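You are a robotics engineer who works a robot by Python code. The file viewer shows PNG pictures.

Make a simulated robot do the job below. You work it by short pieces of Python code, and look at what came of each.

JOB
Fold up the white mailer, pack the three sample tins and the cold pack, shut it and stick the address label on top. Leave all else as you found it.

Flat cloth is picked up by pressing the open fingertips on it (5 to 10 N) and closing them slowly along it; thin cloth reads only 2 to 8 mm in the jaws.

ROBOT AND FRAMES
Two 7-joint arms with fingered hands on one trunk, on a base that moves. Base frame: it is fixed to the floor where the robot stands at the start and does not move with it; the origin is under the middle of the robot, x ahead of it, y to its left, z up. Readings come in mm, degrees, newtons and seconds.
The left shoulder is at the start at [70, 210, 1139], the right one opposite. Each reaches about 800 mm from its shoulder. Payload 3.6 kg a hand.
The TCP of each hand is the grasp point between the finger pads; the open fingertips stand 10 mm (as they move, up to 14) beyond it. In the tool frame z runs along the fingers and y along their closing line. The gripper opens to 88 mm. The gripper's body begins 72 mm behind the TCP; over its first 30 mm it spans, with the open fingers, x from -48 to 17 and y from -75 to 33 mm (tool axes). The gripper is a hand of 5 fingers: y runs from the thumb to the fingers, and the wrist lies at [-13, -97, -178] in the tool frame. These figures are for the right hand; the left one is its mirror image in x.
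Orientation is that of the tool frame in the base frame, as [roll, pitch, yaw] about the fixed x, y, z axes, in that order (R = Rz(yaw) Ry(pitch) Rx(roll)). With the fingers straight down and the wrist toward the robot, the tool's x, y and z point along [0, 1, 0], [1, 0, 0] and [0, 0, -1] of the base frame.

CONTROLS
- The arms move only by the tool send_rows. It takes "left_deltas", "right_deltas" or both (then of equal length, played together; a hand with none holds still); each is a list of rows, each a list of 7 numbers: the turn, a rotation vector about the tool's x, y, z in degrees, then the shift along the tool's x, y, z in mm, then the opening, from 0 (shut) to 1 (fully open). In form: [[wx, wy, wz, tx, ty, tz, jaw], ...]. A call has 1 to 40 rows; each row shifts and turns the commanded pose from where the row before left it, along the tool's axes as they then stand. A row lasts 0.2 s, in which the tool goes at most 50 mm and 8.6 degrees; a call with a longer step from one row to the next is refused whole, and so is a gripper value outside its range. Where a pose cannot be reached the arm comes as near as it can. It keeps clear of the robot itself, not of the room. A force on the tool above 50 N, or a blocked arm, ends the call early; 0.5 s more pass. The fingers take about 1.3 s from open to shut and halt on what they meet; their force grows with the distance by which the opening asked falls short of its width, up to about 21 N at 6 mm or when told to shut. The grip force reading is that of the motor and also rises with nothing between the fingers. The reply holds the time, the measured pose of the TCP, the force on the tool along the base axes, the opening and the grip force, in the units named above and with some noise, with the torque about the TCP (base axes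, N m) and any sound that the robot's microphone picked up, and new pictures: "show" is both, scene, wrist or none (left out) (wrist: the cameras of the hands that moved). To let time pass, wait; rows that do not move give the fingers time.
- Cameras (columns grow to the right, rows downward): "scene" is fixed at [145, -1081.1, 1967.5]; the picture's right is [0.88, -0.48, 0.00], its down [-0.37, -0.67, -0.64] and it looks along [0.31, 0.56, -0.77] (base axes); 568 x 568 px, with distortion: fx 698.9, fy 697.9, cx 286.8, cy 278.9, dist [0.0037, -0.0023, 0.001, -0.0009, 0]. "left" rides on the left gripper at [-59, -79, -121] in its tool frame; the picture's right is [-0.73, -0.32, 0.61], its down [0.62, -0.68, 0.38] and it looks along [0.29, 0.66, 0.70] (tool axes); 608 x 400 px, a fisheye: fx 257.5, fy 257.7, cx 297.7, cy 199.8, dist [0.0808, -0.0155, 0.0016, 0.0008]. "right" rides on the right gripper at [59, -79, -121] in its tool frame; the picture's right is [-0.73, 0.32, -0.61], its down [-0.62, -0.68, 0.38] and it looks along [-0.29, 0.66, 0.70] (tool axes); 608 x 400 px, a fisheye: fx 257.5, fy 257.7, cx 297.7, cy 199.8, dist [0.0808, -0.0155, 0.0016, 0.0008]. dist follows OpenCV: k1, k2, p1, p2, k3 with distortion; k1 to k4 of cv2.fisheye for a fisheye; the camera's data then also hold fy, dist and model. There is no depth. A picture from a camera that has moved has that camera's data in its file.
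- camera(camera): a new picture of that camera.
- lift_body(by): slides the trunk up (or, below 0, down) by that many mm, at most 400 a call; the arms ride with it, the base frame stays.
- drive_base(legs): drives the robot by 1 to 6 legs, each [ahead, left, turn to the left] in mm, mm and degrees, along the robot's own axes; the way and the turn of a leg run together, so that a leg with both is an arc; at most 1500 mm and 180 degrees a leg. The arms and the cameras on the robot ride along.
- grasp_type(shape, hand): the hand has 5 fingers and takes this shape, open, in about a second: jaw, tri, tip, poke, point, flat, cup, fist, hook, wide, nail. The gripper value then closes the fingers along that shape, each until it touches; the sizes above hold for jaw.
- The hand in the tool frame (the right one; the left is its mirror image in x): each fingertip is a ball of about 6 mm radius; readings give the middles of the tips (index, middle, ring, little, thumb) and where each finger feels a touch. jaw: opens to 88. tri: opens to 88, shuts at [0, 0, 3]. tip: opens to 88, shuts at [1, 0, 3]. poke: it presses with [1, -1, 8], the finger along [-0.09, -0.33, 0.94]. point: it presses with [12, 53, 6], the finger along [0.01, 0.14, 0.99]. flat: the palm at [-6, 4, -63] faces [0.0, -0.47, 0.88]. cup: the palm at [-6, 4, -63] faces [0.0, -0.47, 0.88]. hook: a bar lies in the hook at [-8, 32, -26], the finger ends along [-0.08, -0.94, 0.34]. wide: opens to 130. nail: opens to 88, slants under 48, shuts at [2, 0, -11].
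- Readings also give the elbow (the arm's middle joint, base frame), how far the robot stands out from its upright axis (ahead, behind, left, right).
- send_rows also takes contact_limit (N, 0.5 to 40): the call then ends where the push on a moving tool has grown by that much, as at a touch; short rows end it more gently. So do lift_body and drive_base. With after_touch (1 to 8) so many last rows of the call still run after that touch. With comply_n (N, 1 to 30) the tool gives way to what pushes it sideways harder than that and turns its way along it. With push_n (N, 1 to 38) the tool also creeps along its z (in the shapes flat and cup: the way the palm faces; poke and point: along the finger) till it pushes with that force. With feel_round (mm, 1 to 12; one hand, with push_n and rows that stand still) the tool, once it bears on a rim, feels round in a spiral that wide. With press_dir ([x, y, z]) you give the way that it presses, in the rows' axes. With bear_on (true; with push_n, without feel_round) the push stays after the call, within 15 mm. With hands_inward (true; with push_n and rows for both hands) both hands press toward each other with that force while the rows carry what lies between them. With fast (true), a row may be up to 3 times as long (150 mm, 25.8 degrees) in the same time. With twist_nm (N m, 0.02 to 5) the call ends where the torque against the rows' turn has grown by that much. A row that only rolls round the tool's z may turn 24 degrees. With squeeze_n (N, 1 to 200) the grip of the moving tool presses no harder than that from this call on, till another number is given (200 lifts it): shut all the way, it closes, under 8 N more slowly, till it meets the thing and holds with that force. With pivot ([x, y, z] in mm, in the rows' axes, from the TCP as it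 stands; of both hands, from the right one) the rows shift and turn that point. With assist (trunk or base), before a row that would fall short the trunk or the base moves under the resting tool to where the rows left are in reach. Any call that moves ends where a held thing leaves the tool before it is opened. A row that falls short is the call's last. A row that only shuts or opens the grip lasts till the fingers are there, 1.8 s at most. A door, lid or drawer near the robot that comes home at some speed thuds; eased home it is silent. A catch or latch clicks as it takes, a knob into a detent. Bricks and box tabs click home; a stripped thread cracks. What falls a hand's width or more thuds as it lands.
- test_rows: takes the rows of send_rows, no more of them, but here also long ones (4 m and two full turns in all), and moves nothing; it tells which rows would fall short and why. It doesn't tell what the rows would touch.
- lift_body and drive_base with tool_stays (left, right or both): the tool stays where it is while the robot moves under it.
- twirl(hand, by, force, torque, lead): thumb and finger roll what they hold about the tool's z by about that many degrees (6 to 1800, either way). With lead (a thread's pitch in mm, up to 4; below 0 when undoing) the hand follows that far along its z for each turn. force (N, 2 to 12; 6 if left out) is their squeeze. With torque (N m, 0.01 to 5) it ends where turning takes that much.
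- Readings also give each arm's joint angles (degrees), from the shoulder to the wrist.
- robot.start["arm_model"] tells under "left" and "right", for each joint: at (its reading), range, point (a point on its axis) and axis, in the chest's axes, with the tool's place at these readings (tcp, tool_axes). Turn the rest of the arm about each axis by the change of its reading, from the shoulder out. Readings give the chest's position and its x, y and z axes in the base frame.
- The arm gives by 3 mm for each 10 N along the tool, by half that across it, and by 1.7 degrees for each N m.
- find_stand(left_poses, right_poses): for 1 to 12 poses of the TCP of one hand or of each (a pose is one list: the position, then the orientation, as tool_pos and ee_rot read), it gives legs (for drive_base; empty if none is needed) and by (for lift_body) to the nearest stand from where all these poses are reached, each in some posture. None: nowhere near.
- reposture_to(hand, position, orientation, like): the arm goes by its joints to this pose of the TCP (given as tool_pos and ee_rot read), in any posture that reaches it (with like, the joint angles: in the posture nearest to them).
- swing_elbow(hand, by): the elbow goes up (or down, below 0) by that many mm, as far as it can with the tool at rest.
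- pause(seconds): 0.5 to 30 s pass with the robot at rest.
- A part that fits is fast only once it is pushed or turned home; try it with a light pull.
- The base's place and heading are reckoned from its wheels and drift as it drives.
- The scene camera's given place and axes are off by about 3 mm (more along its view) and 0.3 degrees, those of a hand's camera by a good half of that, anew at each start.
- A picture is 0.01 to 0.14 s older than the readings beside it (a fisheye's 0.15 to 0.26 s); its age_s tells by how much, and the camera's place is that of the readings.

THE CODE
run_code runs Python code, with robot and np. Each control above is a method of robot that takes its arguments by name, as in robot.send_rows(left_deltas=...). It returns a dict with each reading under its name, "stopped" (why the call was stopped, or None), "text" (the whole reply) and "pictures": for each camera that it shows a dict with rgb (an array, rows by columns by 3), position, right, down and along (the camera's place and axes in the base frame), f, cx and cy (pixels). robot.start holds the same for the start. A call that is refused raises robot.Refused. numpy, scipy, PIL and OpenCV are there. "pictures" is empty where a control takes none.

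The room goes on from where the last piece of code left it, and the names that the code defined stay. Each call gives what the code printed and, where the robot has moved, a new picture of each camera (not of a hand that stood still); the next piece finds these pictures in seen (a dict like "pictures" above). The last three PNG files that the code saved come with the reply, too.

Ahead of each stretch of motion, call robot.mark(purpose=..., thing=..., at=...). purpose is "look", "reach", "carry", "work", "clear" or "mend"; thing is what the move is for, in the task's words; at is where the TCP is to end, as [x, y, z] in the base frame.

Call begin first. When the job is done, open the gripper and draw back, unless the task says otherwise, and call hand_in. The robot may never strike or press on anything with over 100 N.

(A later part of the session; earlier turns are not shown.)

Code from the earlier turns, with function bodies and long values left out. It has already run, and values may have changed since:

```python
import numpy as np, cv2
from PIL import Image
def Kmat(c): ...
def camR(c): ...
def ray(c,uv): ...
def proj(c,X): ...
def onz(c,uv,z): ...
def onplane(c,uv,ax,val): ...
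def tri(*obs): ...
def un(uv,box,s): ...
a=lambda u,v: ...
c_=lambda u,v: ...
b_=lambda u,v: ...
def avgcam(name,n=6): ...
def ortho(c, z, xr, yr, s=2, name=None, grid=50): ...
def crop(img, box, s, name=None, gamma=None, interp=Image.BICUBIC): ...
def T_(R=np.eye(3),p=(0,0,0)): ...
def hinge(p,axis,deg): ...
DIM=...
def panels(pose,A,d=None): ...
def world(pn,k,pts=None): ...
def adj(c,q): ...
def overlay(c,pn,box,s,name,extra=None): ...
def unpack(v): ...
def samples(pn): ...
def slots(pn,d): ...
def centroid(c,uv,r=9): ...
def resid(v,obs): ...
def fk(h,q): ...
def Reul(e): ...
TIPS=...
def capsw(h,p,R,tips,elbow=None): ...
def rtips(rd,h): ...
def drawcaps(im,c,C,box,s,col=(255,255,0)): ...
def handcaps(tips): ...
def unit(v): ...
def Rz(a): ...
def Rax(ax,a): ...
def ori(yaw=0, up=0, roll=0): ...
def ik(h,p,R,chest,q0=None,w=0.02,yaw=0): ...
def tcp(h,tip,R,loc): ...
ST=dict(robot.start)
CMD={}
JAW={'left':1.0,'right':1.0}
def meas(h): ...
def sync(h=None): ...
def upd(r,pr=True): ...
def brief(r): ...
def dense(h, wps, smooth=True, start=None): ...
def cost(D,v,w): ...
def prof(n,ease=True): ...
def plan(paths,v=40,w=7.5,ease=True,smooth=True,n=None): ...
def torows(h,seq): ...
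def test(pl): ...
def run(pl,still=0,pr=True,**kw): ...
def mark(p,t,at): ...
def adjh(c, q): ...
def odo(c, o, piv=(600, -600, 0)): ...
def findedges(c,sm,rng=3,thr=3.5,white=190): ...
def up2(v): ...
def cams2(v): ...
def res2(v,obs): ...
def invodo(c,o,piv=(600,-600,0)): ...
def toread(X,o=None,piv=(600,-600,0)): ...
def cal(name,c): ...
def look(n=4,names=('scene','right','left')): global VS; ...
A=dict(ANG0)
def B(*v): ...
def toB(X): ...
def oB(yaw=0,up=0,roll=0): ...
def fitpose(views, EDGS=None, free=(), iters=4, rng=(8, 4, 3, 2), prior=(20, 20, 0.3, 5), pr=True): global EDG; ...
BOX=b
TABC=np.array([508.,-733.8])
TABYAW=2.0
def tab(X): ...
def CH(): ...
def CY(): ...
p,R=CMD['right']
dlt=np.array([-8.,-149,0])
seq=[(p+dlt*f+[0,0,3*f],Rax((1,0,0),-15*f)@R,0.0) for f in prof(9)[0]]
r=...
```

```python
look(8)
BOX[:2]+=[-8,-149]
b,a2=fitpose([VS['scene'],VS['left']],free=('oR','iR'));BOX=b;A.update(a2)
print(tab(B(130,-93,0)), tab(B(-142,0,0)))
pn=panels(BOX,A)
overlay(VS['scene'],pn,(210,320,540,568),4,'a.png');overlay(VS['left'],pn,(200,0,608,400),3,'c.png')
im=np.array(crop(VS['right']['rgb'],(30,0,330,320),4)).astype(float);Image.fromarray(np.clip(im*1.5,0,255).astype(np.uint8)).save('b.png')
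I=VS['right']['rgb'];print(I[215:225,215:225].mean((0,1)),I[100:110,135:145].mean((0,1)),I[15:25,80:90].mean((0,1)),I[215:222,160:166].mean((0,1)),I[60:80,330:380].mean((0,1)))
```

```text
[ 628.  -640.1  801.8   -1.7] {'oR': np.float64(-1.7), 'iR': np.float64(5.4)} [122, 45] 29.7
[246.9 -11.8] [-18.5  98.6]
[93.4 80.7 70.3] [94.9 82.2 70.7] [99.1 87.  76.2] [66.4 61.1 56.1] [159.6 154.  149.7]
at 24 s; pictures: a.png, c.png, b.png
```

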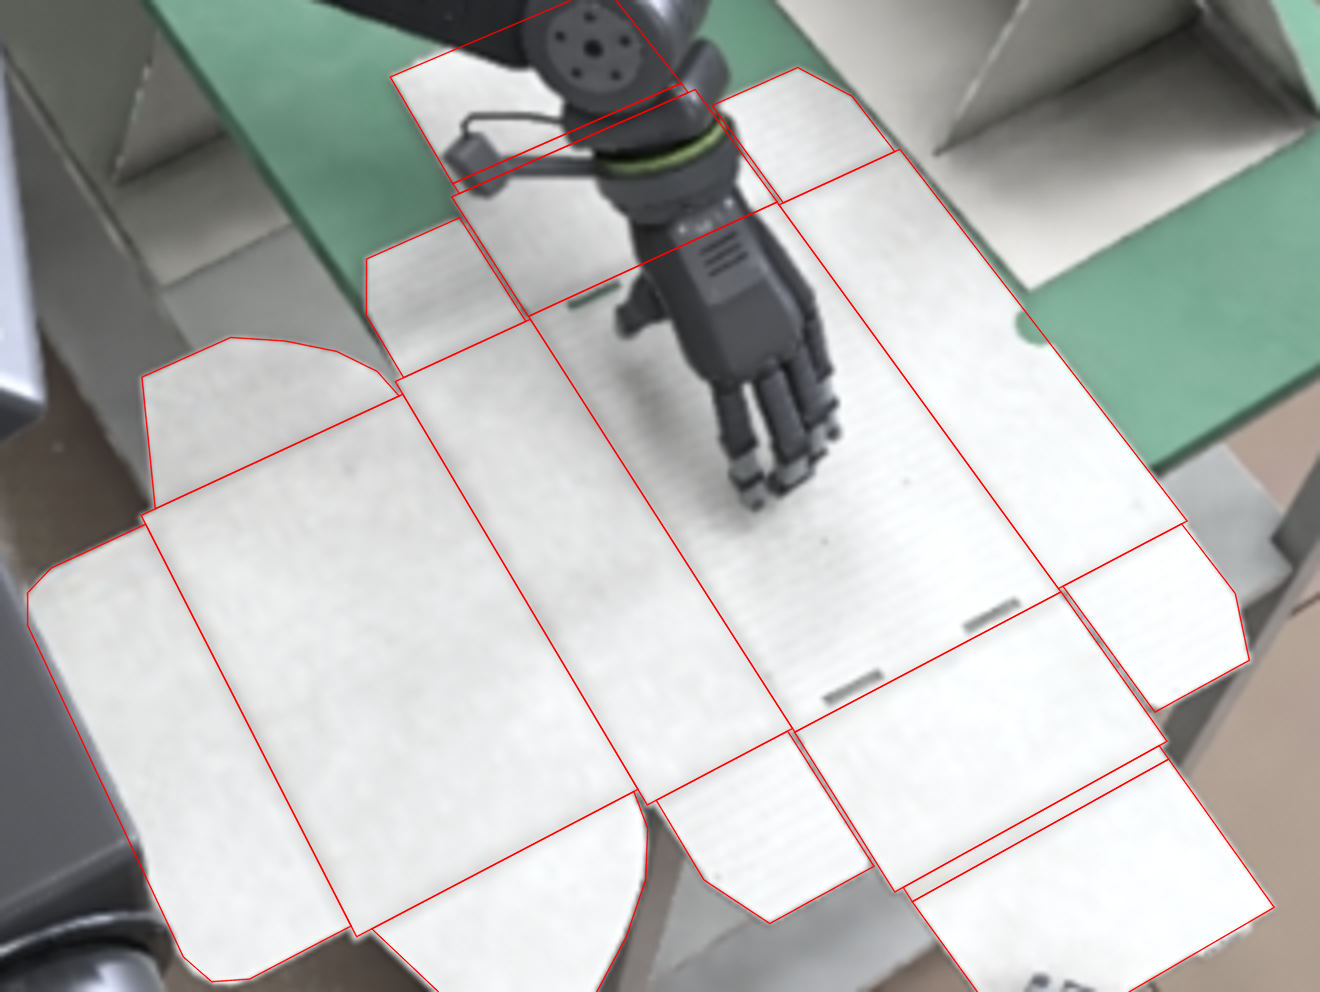

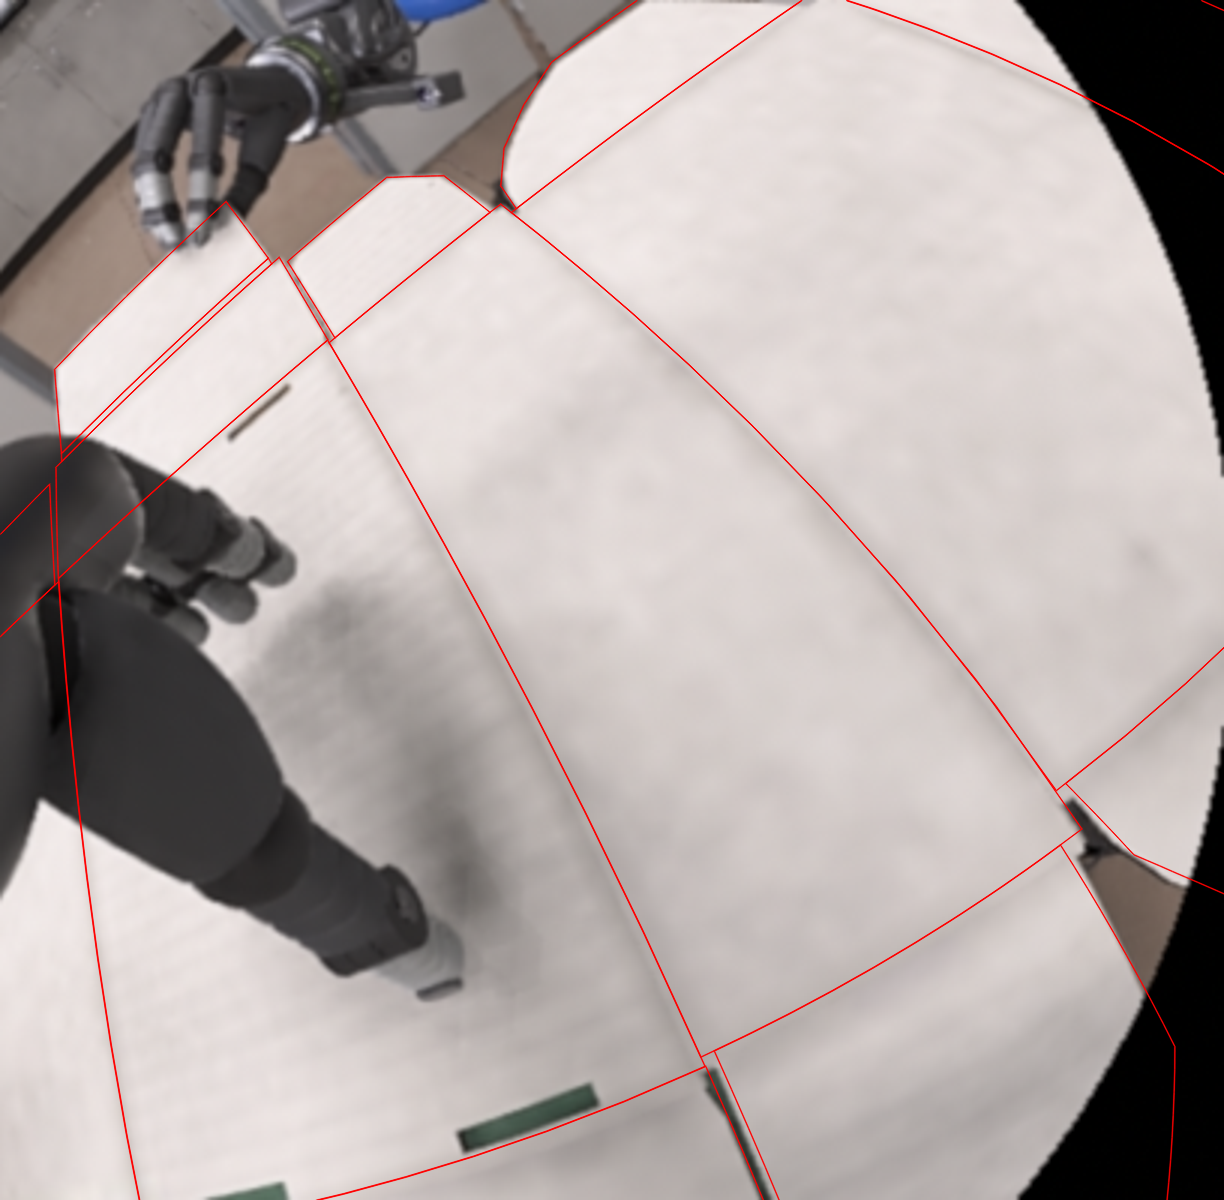

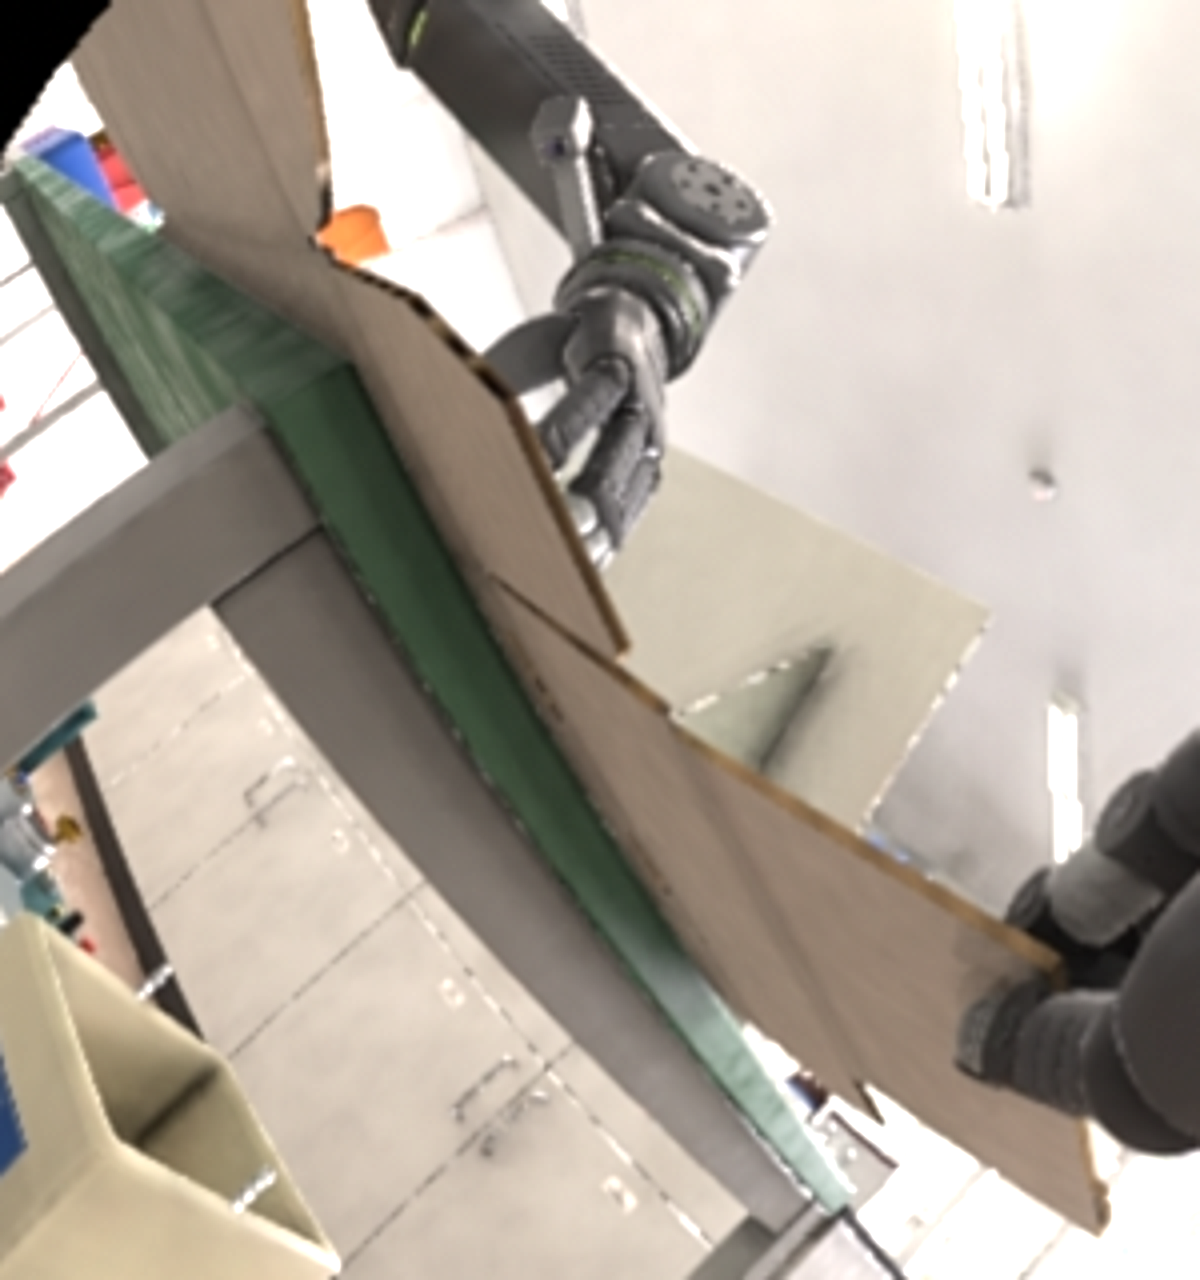

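```python
BOX[2]=803.2;A['oR']=0;A['iR']=0
Rh=oB(-88,1.0)
mark('work','white mailer',B(-20,30,8))
r=run(plan({'left':[(B(-20,30,10),Rh,1.0)]},v=15))
p,R=CMD['left']
r=run({'left':[(p,R,1.0)]*5},push_n=15,bear_on=True)
CMD['left']=(CMD['left'][0],Rh)
```

```text
t 25.6 stopped: None ['right_touch: [[4.9, 0.1, 4.4], [-9.1, -1.3, 5.2], [-18.7, -4.1, 5.9], -, [-0.1, -3.5, 2.4]]', "left joints allow a turn about the tool's z of: [70.0, -200.0]"]
  l [607.8, -609.1, 812.3] [178.9, 0.0, 0.4] F [0.1, 0.8, 0.6] T [0.01, -0.01, 0.01] op 83.1 0.1 q [ 57.  37. -69.  91.  91. -61. -47.]
  r [577.5, -895.1, 806.7] [107.8, 11.1, 131.7] F [-0.2, 0.3, 0.0] T [0.02, -0.01, -0.02] op 0.0 10.1 q [  39.   60.  -95.   86. -126.  -68.  173.]
   err left [-1.2  0.5 -0.9] 0.2 deg
t 26.8 stopped: None ['left_mean force: [-0.49, 1.31, 11.04]', 'left_still pressing with: 15', 'left_touch: [-, [7.2, 52.6, 8.4], -, -, [0.3, -50.6, 6.0]]', 'right_mean force: [0.75, 0.24, 0.31]', 'right_touch: [[4.8, -0.1, 4.1], [-9.0, -1.5, 4.0], [-19.1, -3.7, 6.4], -, [-0.5, -4.6, 1.9]]', "left joints allow a turn about the tool's z of: [70.0, -90.0]"]
  l [608.7, -611.4, 810.3] [178.4, -0.3, 0.4] F [-0.6, 1.7, 14.0] T [-0.24, -0.05, 0.08] op 82.1 0.1 q [ 56.  37. -69.  90.  91. -61. -48.]
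  r [577.2, -895.1, 806.8] [107.8, 11.1, 131.8] F [-0.4, 0.1, 0.0] T [0.05, -0.02, -0.03] op 0.0 10.1 q [  39.   60.  -95.   85. -126.  -68.  173.]
at 27 s; pictures: scene, left
```

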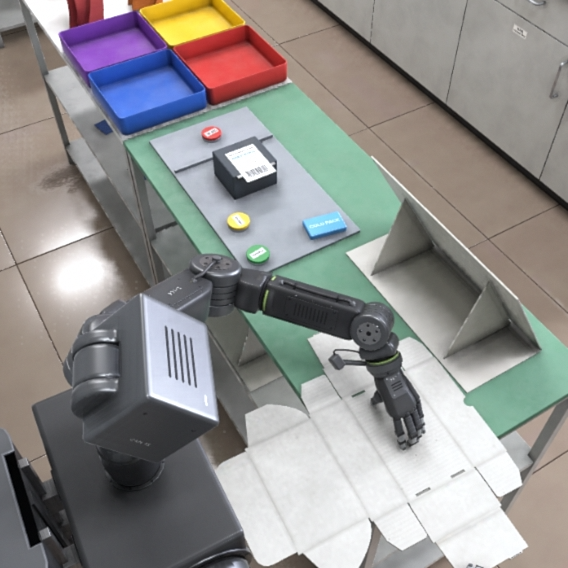

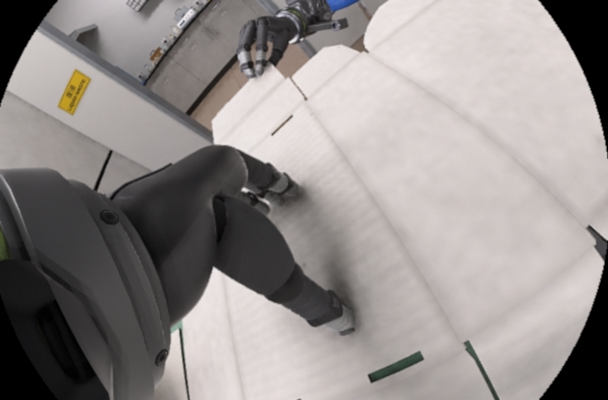

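```python
def jawtips(j):
    w=88*j; T0=np.array(TIPS['shut'],float);T1=np.array(TIPS['jaw'],float);Tm=np.array([[6,31.7,3.1],[-9.3,32,2.5],[-23.5,33.8,.6],[-34.4,31.6,-9.2],[-.3,-33.3,2.9]])
    return T0+(Tm-T0)*j/0.6 if j<=0.6 else Tm+(T1-Tm)*(j-0.6)/0.4
def ptpoly(X,T,pl):
    # distance of points X (n,3) to a planar polygon (mid-plane 0.75 under the top face); signed side too
    q=(X-T[:3,3])@T[:3,:3];q[:,2]+=0.75;pl=np.array(pl,float);a_=pl;b=np.roll(pl,-1,0);e=b-a_
    t=np.clip(((q[:,None,:2]-a_)*e).sum(2)/(e*e).sum(1),0,1);d2=((q[:,None,:2]-(a_+t[...,None]*e))**2).sum(2).min(1)
    cr=e[:,0]*(q[:,None,1]-a_[:,1])-e[:,1]*(q[:,None,0]-a_[:,0]);ins=(cr>=0).all(1)|(cr<=0).all(1)
    return np.sqrt(np.where(ins,0,d2)+q[:,2]**2)-0.75
def spheres(C):
    X=[];r=[];nm=[]
    for p,q,rr,n in C:
        k=max(2,int(np.linalg.norm(p-q)/(rr*0.5))+2);X+=list(np.linspace(p,q,k));r+=[rr]*k;nm+=[n]*k
    return np.array(X),np.array(r),np.array(nm)
def boxdist(X,lo,hi): return np.linalg.norm(np.maximum(np.maximum(lo-X,X-hi),0),axis=1)
def envd(X):
    q=np.c_[(X[:,:2]-TABC)@Rz(TABYAW)[:2,:2],X[:,2]]
    o={'table':boxdist(q,np.array([0,0,776.]),np.array([490,1140,801.7])),'frame':boxdist(q,np.array([12,12,700.]),np.array([480,1130,780.]))}
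    # rack: leaning back plate and gussets, as one wedge
    yy=np.maximum(np.maximum(95-q[:,1],q[:,1]-530),0);xx=np.maximum(272+np.clip(q[:,2]-804,0,260)*0.16-q[:,0],0);zz=np.maximum(q[:,2]-1066,0)
    o['rack']=np.sqrt(xx**2+yy**2+zz**2);return o
def clear(h,p,R,tips,pn=None,elbow=None,other=None,lim=12,skip=()):
    X,r,nm=spheres(capsw(h,p,R,tips,elbow));res=[]
    ds=dict(envd(X))
    for k,(T,pl) in (pn or {}).items(): ds[k]=ptpoly(X.copy(),T,pl)
    if other is not None:
        X2,r2,_=other;ds['other']=(np.linalg.norm(X[:,None]-X2,axis=2)-r2).min(1)
    for k,dd in ds.items():
        if k in skip: continue
        dd=dd-r;i=dd.argmin()
        if dd[i]<lim: res.append('%s-%s %.0f'%(k,nm[i],dd[i]))
    return res
def othersph(h):
    return spheres(capsw(h,*meas(h),rtips(ST,h),ST[h+'_elbow']))
def check(h,seq,tipsf=jawtips,Af=None,lim=12,every=1):
    q=ST[h+'_joint angles'];o=othersph('left' if h=='right' else 'right')
    for i,(p,R,j) in enumerate(seq):
        if i%every and i!=len(seq)-1: continue
        q,e,mg,el=ik(h,p,R,CH(),q,yaw=CY(),w=0.1)
        a2=dict(A);a2.update(Af(i) if Af else {})
        print(i,np.round(toB(p)),'q',np.round(q),'e%.0f m%.0f'%(e,mg),clear(h,p,R,tipsf(j),panels(BOX,a2),el,o,lim))
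D_=DIM['D'];W_=DIM['W']
def arcF(th,b,r=58,n=7.5): t=np.radians(th);return B(D_+r*np.cos(t)+n*np.sin(t),b,r*np.sin(t)-n*np.cos(t))
jf=0.55;IDX=jawtips(jf)[0]
def poseF(th):
    R=oB(15,np.interp(th,[0,110],[-28,-8]));return (tcp('right',arcF(th,-98),R,IDX),R,jf)
p0,R0f,_=poseF(0);under=p0+[0,0,-7];out=under+Rz(BOX[3])@np.array([24,0,0.])
p,R=CMD['right'];JAW['right']=0.0
wps=[(p+[-3,-6,0],R,0.35),(p+[-10,-35,5],R,0.45),(B(0,-290,70),oB(35,45),jf),(B(110,-170,70),oB(20,-5),jf),(out+[0,-8,32],R0f,jf),(out,R0f,jf),(under,R0f,jf)]
pl=plan({'right':wps},v=42,w=8.3);check('right',pl['right']);test(pl)
ths=[0,10,20,30,45,60,75,90,100,110]
check('right',[poseF(t) for t in ths],Af=lambda i:{'F':ths[i]})
```

```text
0 [ -44. -256.    3.] q [  42.   60. -100.   85. -124.  -69.  172.] e0 m0 ['iR-t4 -3']
1 [ -45. -258.    3.] q [  43.   60. -100.   85. -124.  -70.  172.] e0 m0 ['iR-t4 1']
2 [ -46. -261.    3.] q [  43.   60. -101.   85. -124.  -70.  172.] e0 m0 ['iR-t4 8']
3 [ -52. -287.    6.] q [  53.   61. -116.   83. -119.  -77.  172.] e0 m0 []
4 [ -48. -291.   17.] q [  59.   66. -119.   91. -116.  -69.  172.] e0 m0 []
5 [ -35. -291.   38.] q [  68.   70. -123.  100. -110.  -57.  172.] e0 m0 []
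6 [ -18. -291.   59.] q [  74.   74. -122.  106. -105.  -43.  172.] e0 m0 []
7 [  -2. -290.   70.] q [  75.   76. -115.  110.  -97.  -29.  169.] e0 m3 []
8 [  15. -286.   70.] q [  74.   75. -108.  110.  -78.  -17.  155.] e0 m17 []
9 [  34. -273.   70.] q [  91.   68. -123.  110.  -42.  -15.  128.] e0 m24 []
10 [  53. -254.   70.] q [ 104.   58. -136.  107.  -14.  -16.  113.] e0 m11 []
11 [  71. -232.   70.] q [ 110.   47. -141.  103.   11.  -17.  101.] e0 m6 []
12 [  88. -207.   70.] q [ 113.   35. -145.   97.   40.  -16.   85.] e0 m2 []
13 [ 102. -184.   70.] q [ 105.   33. -131.   88.   73.  -28.   51.] e0 m16 []
14 [ 113. -165.   69.] q [  98.   28. -119.   78.   84.  -42.   38.] e0 m28 []
15 [ 122. -145.   61.] q [  93.   21. -112.   64.   91.  -52.   29.] e0 m29 []
16 [ 128. -126.   45.] q [  88.   11. -108.   45.   97.  -62.   20.] e0 m19 []
17 [ 130. -114.   22.] q [  81.   -3. -104.   19.   99.  -68.    8.] e0 m13 ['F-t0 6', 'eFR-t0 11']
18 [ 120. -110.    2.] q [  80.    0. -105.   27.   97.  -66.   13.] e0 m15 ['table-f0 6', 'F-t0 5', 'eFR-t4 7']
19 [ 106. -110.    2.] q [  82.    6. -106.   40.   95.  -64.   21.] e0 m17 ['table-f0 5', 'base-t4 10', 'F-f0 -5', 'eFR-t3 -0', 'oR-t4 9']
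test 20 rows: every row is in reach
right fingertips at the last pose, as now bent (base frame): [[730.0, -748.0, 800.0], [733.0, -761.0, 801.0], [733.0, -774.0, 807.0], [743.0, -786.0, 814.0], [722.0, -754.0, 806.0]]
0 [ 106. -110.    9.] q [  78.  -11. -147.    2.  -31.   71.  172.] e21 m0 ['table-f0 7', 'F-t0 -6', 'eFR-t1 -3']
1 [ 106. -110.   19.] q [  79.  -11. -147.    2.  -31.   71.  172.] e24 m0 ['table-t0 11', 'F-f0 -7', 'eFR-t1 -1']
2 [ 104. -110.   28.] q [  80.  -11. -147.    2.  -31.   72.  172.] e29 m0 ['F-f0 -6', 'eFR-t1 0']
3 [ 100. -110.   37.] q [  81.  -11. -147.    2.  -31.   73.  172.] e35 m0 ['F-f0 -3', 'eFR-t1 2']
4 [  92. -111.   49.] q [  82.  -11. -147.    2.  -30.   74.  172.] e47 m0 ['F-f0 -0', 'eFR-t1 3']
5 [  80. -111.   58.] q [  83.  -11. -147.    2.  -30.   76.  172.] e60 m0 ['F-t0 -0', 'eFR-t1 4']
6 [  67. -111.   64.] q [  83.  -11. -147.    2.  -30.   77.  172.] e75 m0 ['F-t0 -0', 'eFR-t1 4']
7 [  52. -111.   67.] q [  83.  -12. -147.    2.  -30.   79.  172.] e91 m0 ['F-t0 -0', 'eFR-t1 4']
8 [  41. -111.   67.] q [  83.  -12. -147.    2.  -30.   79.  172.] e101 m0 ['F-t0 0', 'eFR-t1 4']
9 [  31. -111.   64.] q [  82.  -12. -147.    2.  -30.   80.  172.] e112 m0 ['F-t0 -0', 'eFR-t1 4']
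at 27 s; pictures: scene
```

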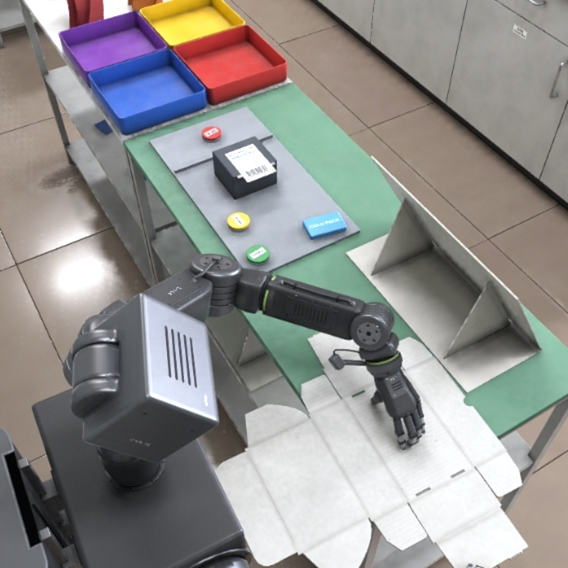

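```python
p,R=CMD['right']
wps=[(p+[-3,-6,0],R,0.35),(p+[-10,-35,5],R,0.45),(B(5,-285,65),oB(35,45),0.6),(B(110,-150,60),oB(12,-5),0.8)]
pl=plan({'right':wps},v=42,w=8.3);r=test(pl)
if 'every row is in reach' in r['text']:
    mark('reach','front wall of the mailer',B(110,-150,60))
    r=run(pl,squeeze_n=200)
    r=upd(robot.grasp_type(shape='hook',hand='right'));print(r['right_fingertips'],r['right_opening']);JAW['right']=1.0
```

```text
test 16 rows: every row is in reach
right fingertips at the last pose, as now bent (base frame): [[735.0, -787.0, 859.0], [738.0, -801.0, 860.0], [734.0, -814.0, 864.0], [741.0, -827.0, 873.0], [725.0, -793.0, 861.0]]
t 31.9 stopped: None ['left_still pressing with: 15', 'left_touch: [-, [8.0, 53.0, 8.5], -, -, [-1.6, -54.0, 6.8]]', "right joints allow a turn about the tool's z of: [80.0, -10.0]"]
  l [608.5, -609.3, 811.2] [178.4, -0.2, 0.2] F [-0.3, 2.4, 14.2] T [-0.18, -0.03, -0.03] op 80.0 0.1 q [ 56.  37. -69.  90.  91. -61. -48.]
  r [734.4, -790.7, 863.2] [-175.2, -0.1, 100.4] F [0.3, -0.7, 0.0] T [0.03, 0.04, -0.02] op 69.9 0.2 q [ 111.   15. -145.   82.   88.  -26.   62.]
   err right [0.9 2.7 0. ] 0.3 deg
t 33.5 stopped: None ['left_still pressing with: 15', 'left_touch: [-, [8.1, 54.5, 8.9], -, -, [-2.5, -53.8, 6.6]]']
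  l [608.9, -608.8, 811.0] [178.5, -0.2, 0.2] F [0.1, 1.4, 15.6] T [-0.17, -0.05, -0.06] op 79.2 0.1 q [ 56.  37. -69.  90.  91. -61. -48.]
  r [734.4, -790.5, 863.1] [-175.2, -0.1, 100.4] F [-0.4, -0.1, -1.2] T [0.0, -0.01, -0.03] op 40.1 0.0 q [ 111.   15. -145.   82.   88.  -26.   62.]
[[6.1, 27.7, -13.3], [-8.8, 31.6, -7.5], [-24.2, 29.2, -11.4], [-39.6, 22.4, -23.8], [40.9, 42.4, -35.5]] 40.1
at 34 s; pictures: scene, right, left
```

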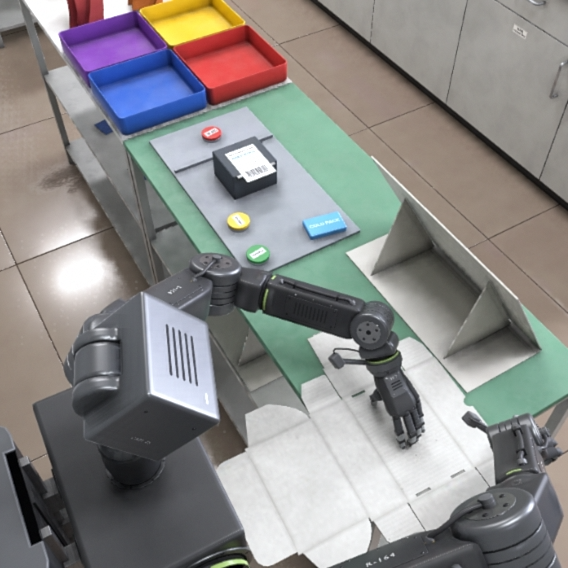

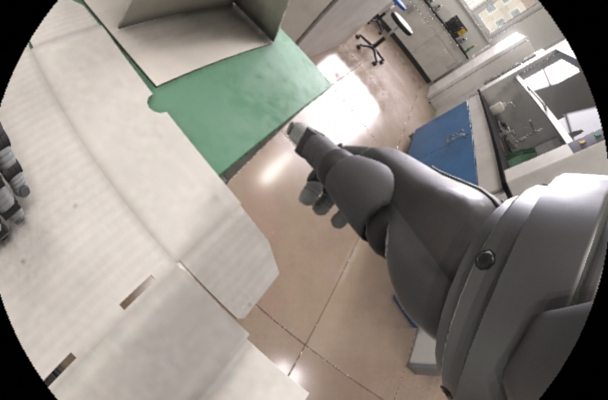

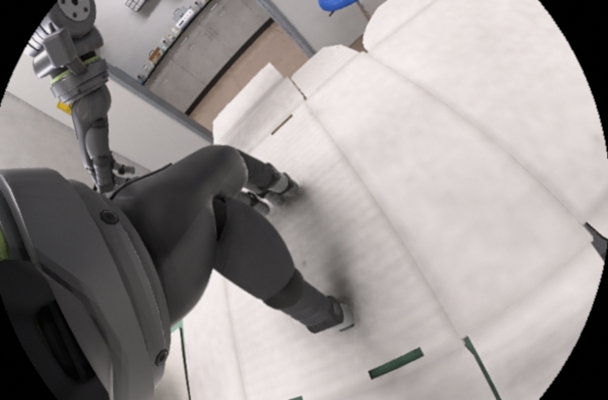

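```python
sync('right');HOOK=rtips(ST,'right');hooktips=lambda j:HOOK
look(4);b,a2=fitpose([VS['scene'],VS['right'],VS['left']],free=('oR','iR'),rng=(4,3,2,2));BOX=b;A.update(a2)
def poseF(th,r=58):
    R=oB(3,np.interp(th,[0,110],[-12,0]),14);return (tcp('right',arcF(th,-99,r),R,HOOK[0]),R,1.0)
p0,R0f,_=poseF(0);under=p0+[0,0,-6];out=under+Rz(BOX[3])@np.array([28,0,0.])
pl=plan({'right':[(out+[0,-8,30],R0f),(out+[0,0,2],R0f),(under,R0f)]},v=22);check('right',pl['right'],hooktips);test(pl)
ths=[0,10,20,30,45,60,75,90,100,110]
check('right',[poseF(t) for t in ths],hooktips,Af=lambda i:{'F':ths[i]})
overlay(VS['right'],panels(BOX,A),(0,0,340,400),3,'a.png')
```

```text
[ 627.6 -640.1  802.1   -1.7] {'oR': np.float64(-1.8), 'iR': np.float64(3.9)} [81, 0, 34] 20.9
0 [ 115. -140.   54.] q [ 103.   21. -131.   78.   82.  -35.   59.] e0 m16 []
1 [ 121. -128.   39.] q [  95.   22. -121.   73.   82.  -39.   56.] e0 m26 []
2 [ 125. -117.   22.] q [  88.   21. -114.   67.   83.  -41.   54.] e0 m33 []
3 [ 126. -109.    3.] q [  83.   20. -109.   63.   83.  -42.   53.] e0 m38 ['F-t1 12']
4 [ 126. -104.  -17.] q [  79.   19. -106.   60.   80.  -42.   52.] e0 m39 ['table-t4 11', 'F-t0 10', 'eFR-t3 10']
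5 [ 108. -103.  -22.] q [  78.   22. -104.   66.   74.  -43.   58.] e0 m38 ['table-t4 6', 'F-t0 3', 'eFR-t3 5']
6 [  98. -103.  -22.] q [  77.   24. -102.   70.   70.  -44.   61.] e0 m37 ['table-t4 6', 'F-f0 -3', 'eFR-f3 -1']
test 7 rows: every row is in reach
right fingertips at the last pose, as now bent (base frame): [[752.0, -743.0, 789.0], [753.0, -757.0, 779.0], [749.0, -773.0, 781.0], [743.0, -791.0, 791.0], [770.0, -715.0, 814.0]]
0 [  98. -103.  -16.] q [  92.   18. -129.   71.   87.  -30.   66.] e0 m18 ['table-t0 12', 'F-t0 -7', 'eFR-f3 -4']
1 [  99. -103.   -6.] q [  89.   21. -121.   73.   80.  -35.   67.] e0 m26 ['table-t0 12', 'F-t0 -5', 'eFR-f3 -2']
2 [  97. -103.    3.] q [  87.   24. -115.   75.   74.  -38.   68.] e0 m32 ['F-t0 -2', 'eFR-t3 -1']
3 [  94. -103.   12.] q [  86.   26. -111.   78.   69.  -41.   70.] e0 m36 ['F-t0 -0', 'eFR-t3 -1']
4 [  87. -103.   25.] q [  85.   28. -108.   83.   64.  -44.   73.] e0 m37 ['F-t0 0', 'eFR-t3 -2']
5 [  77. -103.   35.] q [  84.   31. -105.   89.   58.  -47.   76.] e0 m34 ['F-t0 -0', 'eFR-t3 -2']
6 [  64. -103.   42.] q [  83.   33. -103.   94.   53.  -49.   80.] e0 m32 ['F-t0 0', 'eFR-t3 -3']
7 [  49. -103.   45.] q [  82.   36. -102.   99.   48.  -52.   83.] e0 m29 ['F-t0 0', 'eFR-t3 -3']
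8 [  39. -103.   45.] q [  81.   37. -101.  102.   45.  -53.   86.] e0 m28 ['F-t0 -0', 'eFR-t3 -3']
9 [  30. -103.   43.] q [  80.   38. -100.  105.   41.  -55.   88.] e0 m26 ['F-t0 -0', 'eFR-t3 -3']
at 38 s; pictures: scene, a.png
```

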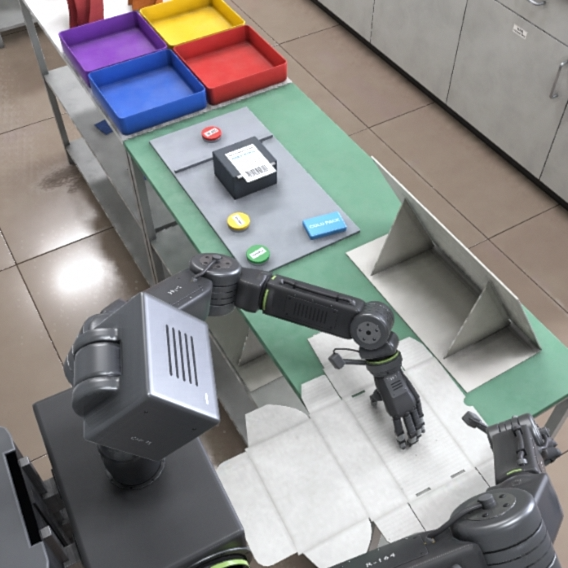

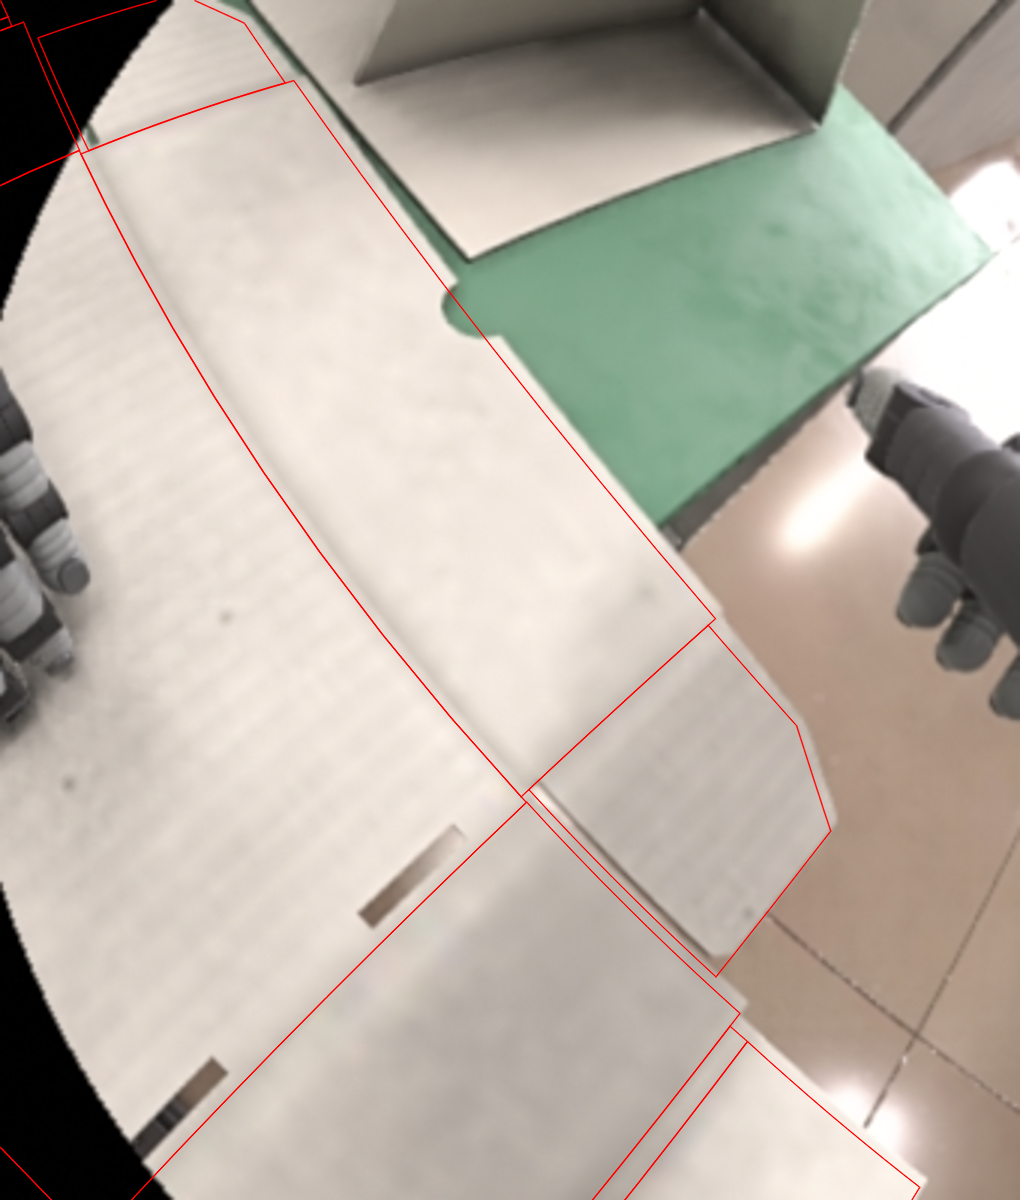

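```python
BOX[2]=803.0;BOX[0]+=1
def poseF(th,r=59):
    R=oB(10,np.interp(th,[0,110],[-12,0]),16);return (tcp('right',arcF(th,-99,r),R,HOOK[0]),R,1.0)
p0,R0f,_=poseF(0);under=p0+[0,0,-6];out=under+Rz(BOX[3])@np.array([28,0,0.])
mark('reach','front wall of the mailer',under)
pl=plan({'right':[(out+[0,-8,30],R0f),(out+[0,0,2],R0f),(under,R0f)]},v=22)
r=run(pl)
if not r['stopped']:
    mark('work','front wall of the mailer',poseF(50)[0])
    r=run({'right':[poseF(t) for t in (0,10,20,30,40,50)]},still=3)
```

```text
t 40.0 stopped: None ['left_still pressing with: 15', 'left_touch: [-, [8.1, 53.1, 9.3], -, -, [-2.7, -54.9, 6.3]]', 'right_touch: [[10.0, 38.9, -26.6], -, -, -, -]', "right joints allow a turn about the tool's z of: [70.0, -60.0]"]
  l [609.0, -609.7, 811.0] [178.4, -0.1, 0.3] F [-0.6, 0.3, 15.3] T [-0.18, -0.05, -0.07] op 79.5 0.1 q [ 56.  37. -69.  90.  91. -61. -48.]
  r [723.9, -749.9, 779.7] [-167.5, -15.4, 94.7] F [2.7, -1.0, -0.1] T [0.03, 0.03, -0.04] op 40.1 0.0 q [  89.   20. -125.   68.   96.  -29.   48.]
   err right [-1.  -0.5 -1.4] 0.3 deg
t 42.3 stopped: None ['left_mean force: [-2.4, 1.0, 15.3]', 'left_still pressing with: 15', 'left_touch: [-, [10.9, 51.6, 9.3], -, -, [-1.0, -53.5, 6.7]]', 'right_mean force: [2.06, -0.37, -4.83]', 'right_touch: [[7.4, 25.2, -16.8], -, -, -, -]', "right joints allow a turn about the tool's z of: [90.0, -10.0]"]
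  l [609.1, -611.5, 811.0] [178.1, -0.3, 0.1] F [-3.2, 0.9, 14.0] T [-0.25, -0.1, -0.1] op 79.5 0.0 q [ 56.  37. -69.  90.  91. -60. -48.]
  r [709.2, -749.4, 831.2] [-172.7, -16.0, 96.2] F [3.1, -0.1, -5.3] T [0.01, 0.17, -0.02] op 39.8 0.0 q [  95.   26. -123.   83.   77.  -30.   66.]
   err right [-1.3 -0.6 -1. ] 0.5 deg
at 42 s; pictures: scene, right
```

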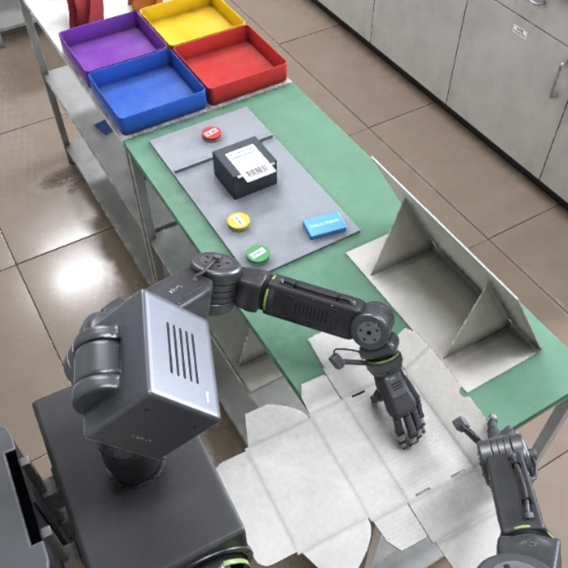

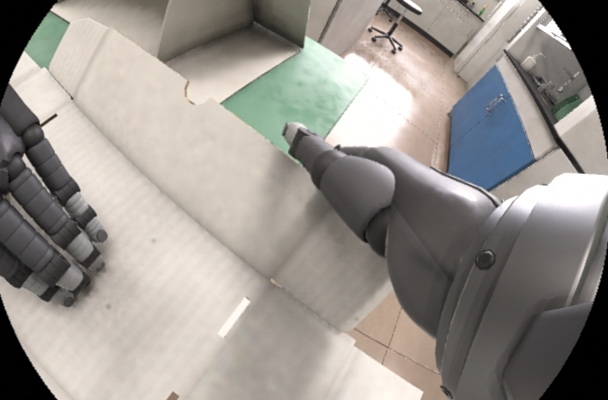

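```python
look(3);A['F']=50
b,a2=fitpose([VS['scene'],VS['left']],free=('F',),rng=(4,3,2,2))
pn=panels(b,a2)
overlay(VS['right'],pn,(0,0,420,400),3,'a.png');overlay(VS['scene'],pn,(210,300,560,568),4,'b.png')
```

```text
[ 627.  -640.5  803.9   -1.7] {'F': np.float64(44.6)} [79, 30] 23.3
at 45 s; pictures: a.png, b.png
```

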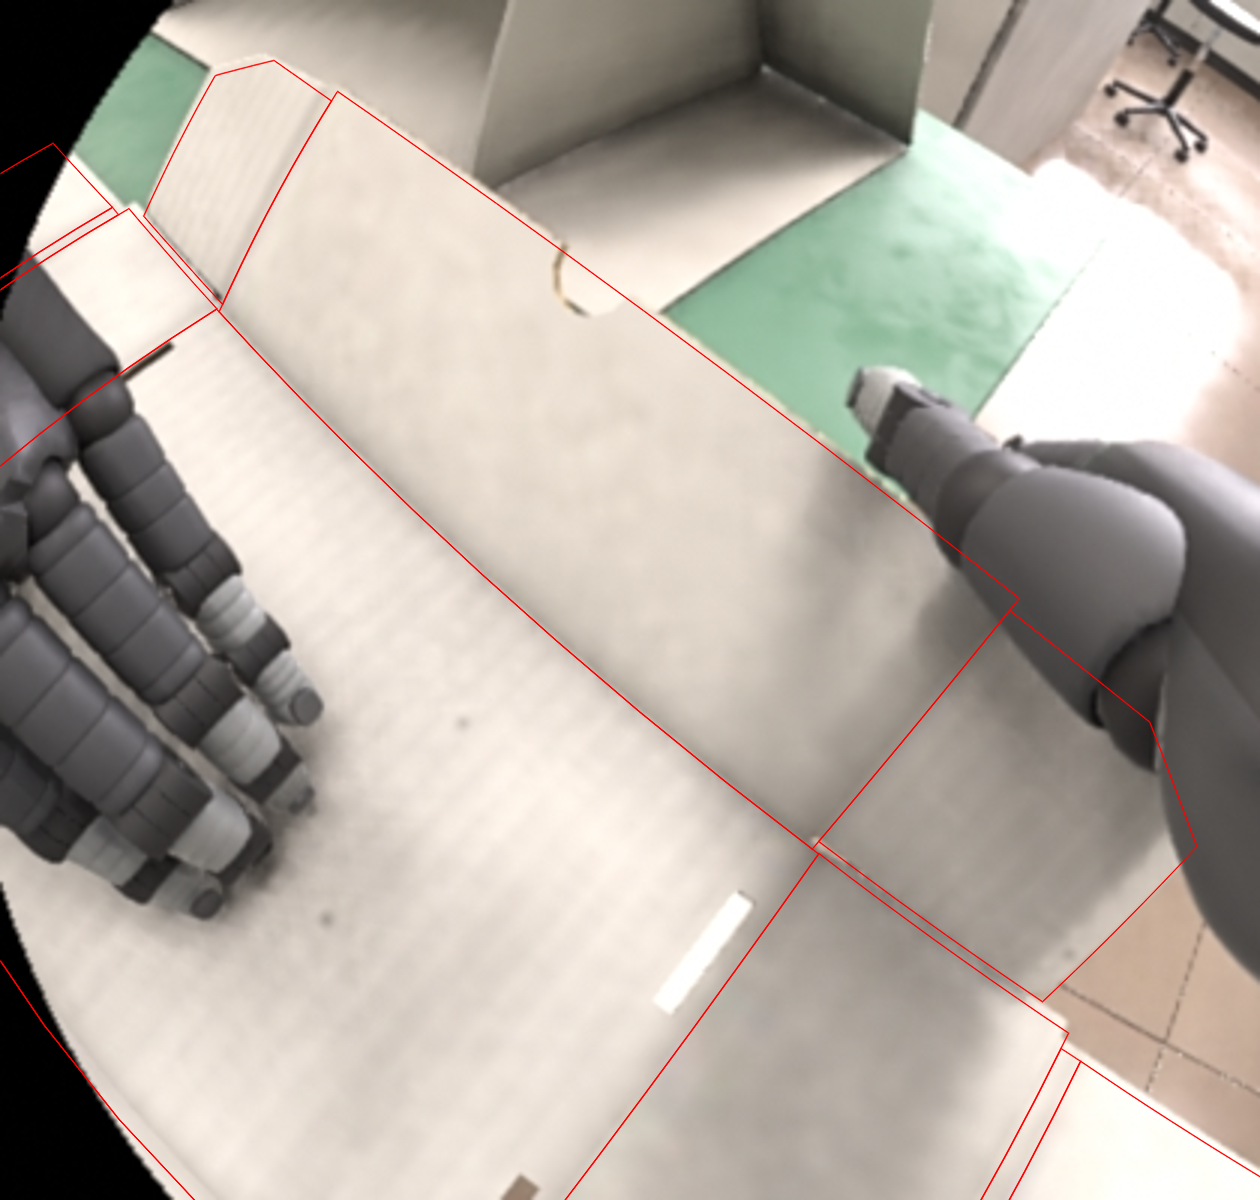

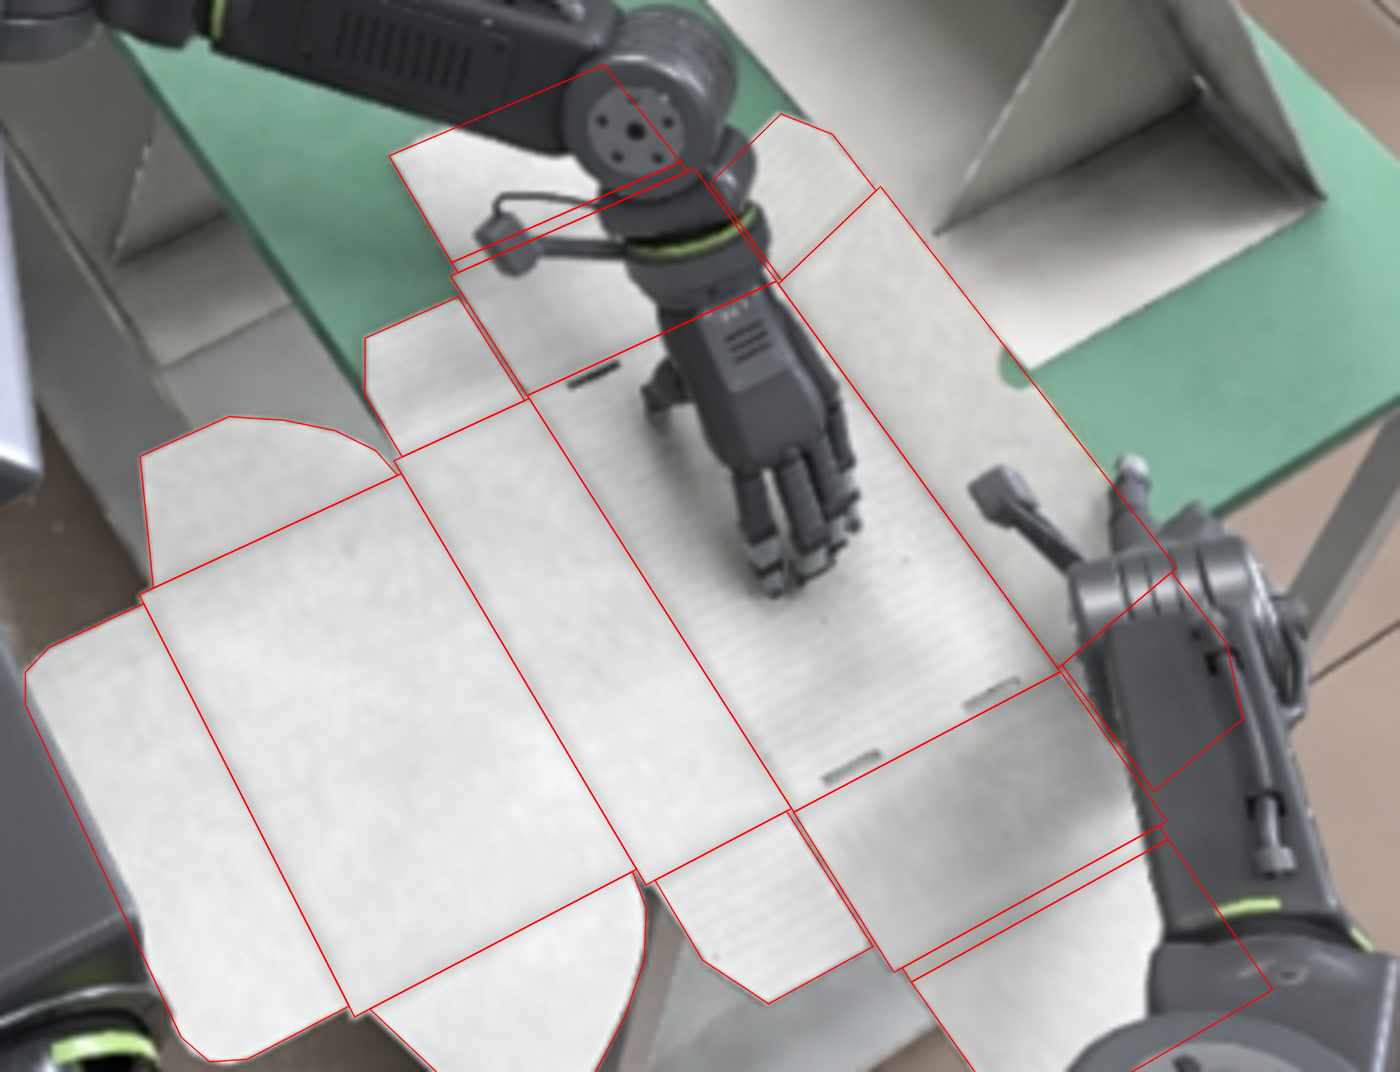

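```python
BOX[:2]=[627.5,-640.4]
def poseF(th,bb,r=59):
    R=oB(10,np.interp(th,[0,110,130],[-12,0,0]),16);return (tcp('right',arcF(th,bb,r),R,HOOK[0]),R,1.0)
ths=[58,68,78,88,98,107,114];bs=np.interp(ths,[50,114],[-99,-78])
seq=[poseF(t,bb) for t,bb in zip(ths,bs)]
check('right',seq,hooktips,Af=lambda i:{'F':ths[i]-3},lim=15)
print(clear('left',*meas('left'),rtips(ST,'left'),panels(BOX,dict(A,F=114)),lim=15))
mark('work','front wall of the mailer',seq[-1][0])
r=run({'right':seq},still=3)
```

```text
0 [  79. -104.   34.] q [  91.   29. -117.   86.   70.  -34.   68.] e0 m30 ['F-t0 -3', 'eFR-t3 0']
1 [  71. -100.   40.] q [  89.   32. -112.   89.   64.  -38.   71.] e0 m35 ['F-t0 -3', 'eFR-t3 0']
2 [ 62. -97.  43.] q [  86.   34. -108.   93.   59.  -41.   73.] e0 m39 ['F-t0 -3', 'eFR-t3 0']
3 [ 52. -94.  45.] q [  84.   35. -105.   96.   54.  -43.   75.] e0 m38 ['F-t0 -3', 'eFR-t3 -0']
4 [ 42. -90.  46.] q [  82.   36. -102.   99.   50.  -45.   78.] e0 m36 ['F-t0 -3', 'eFR-t3 -0']
5 [ 33. -87.  44.] q [  80.   37. -100.  102.   46.  -47.   80.] e0 m34 ['F-t0 -3', 'eFR-t3 -1']
6 [ 26. -85.  42.] q [ 78.  37. -99. 104.  44. -49.  80.] e0 m32 ['F-t0 -3', 'eFR-t3 -1']
['table-t4 -1', 'base-t4 -2', 'F-palm 13']
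t 47.0 stopped: None ['left_mean force: [-1.92, 1.12, 14.56]', 'left_still pressing with: 15', 'left_touch: [-, [8.3, 51.9, 8.7], -, -, [-2.2, -54.2, 6.3]]', 'right_mean force: [3.38, -1.82, 0.46]', 'right_touch: [[10.3, 24.1, -7.3], -, -, [-39.5, 13.9, -21.9], -]', "right joints allow a turn about the tool's z of: [120.0, -120.0]"]
  l [607.8, -610.7, 809.8] [178.3, -0.2, 0.2] F [-3.0, 1.1, 14.0] T [-0.21, -0.03, -0.02] op 80.1 0.1 q [ 56.  37. -69.  90.  91. -61. -48.]
  r [650.2, -727.3, 846.5] [-179.8, -15.9, 98.0] F [2.8, -1.4, 1.0] T [-0.02, 0.0, -0.04] op 39.8 0.1 q [  95.   33. -120.  104.   45.  -39.   95.]
   err right [-0.6 -1.2  1. ] 0.3 deg
at 47 s; pictures: scene, right
```

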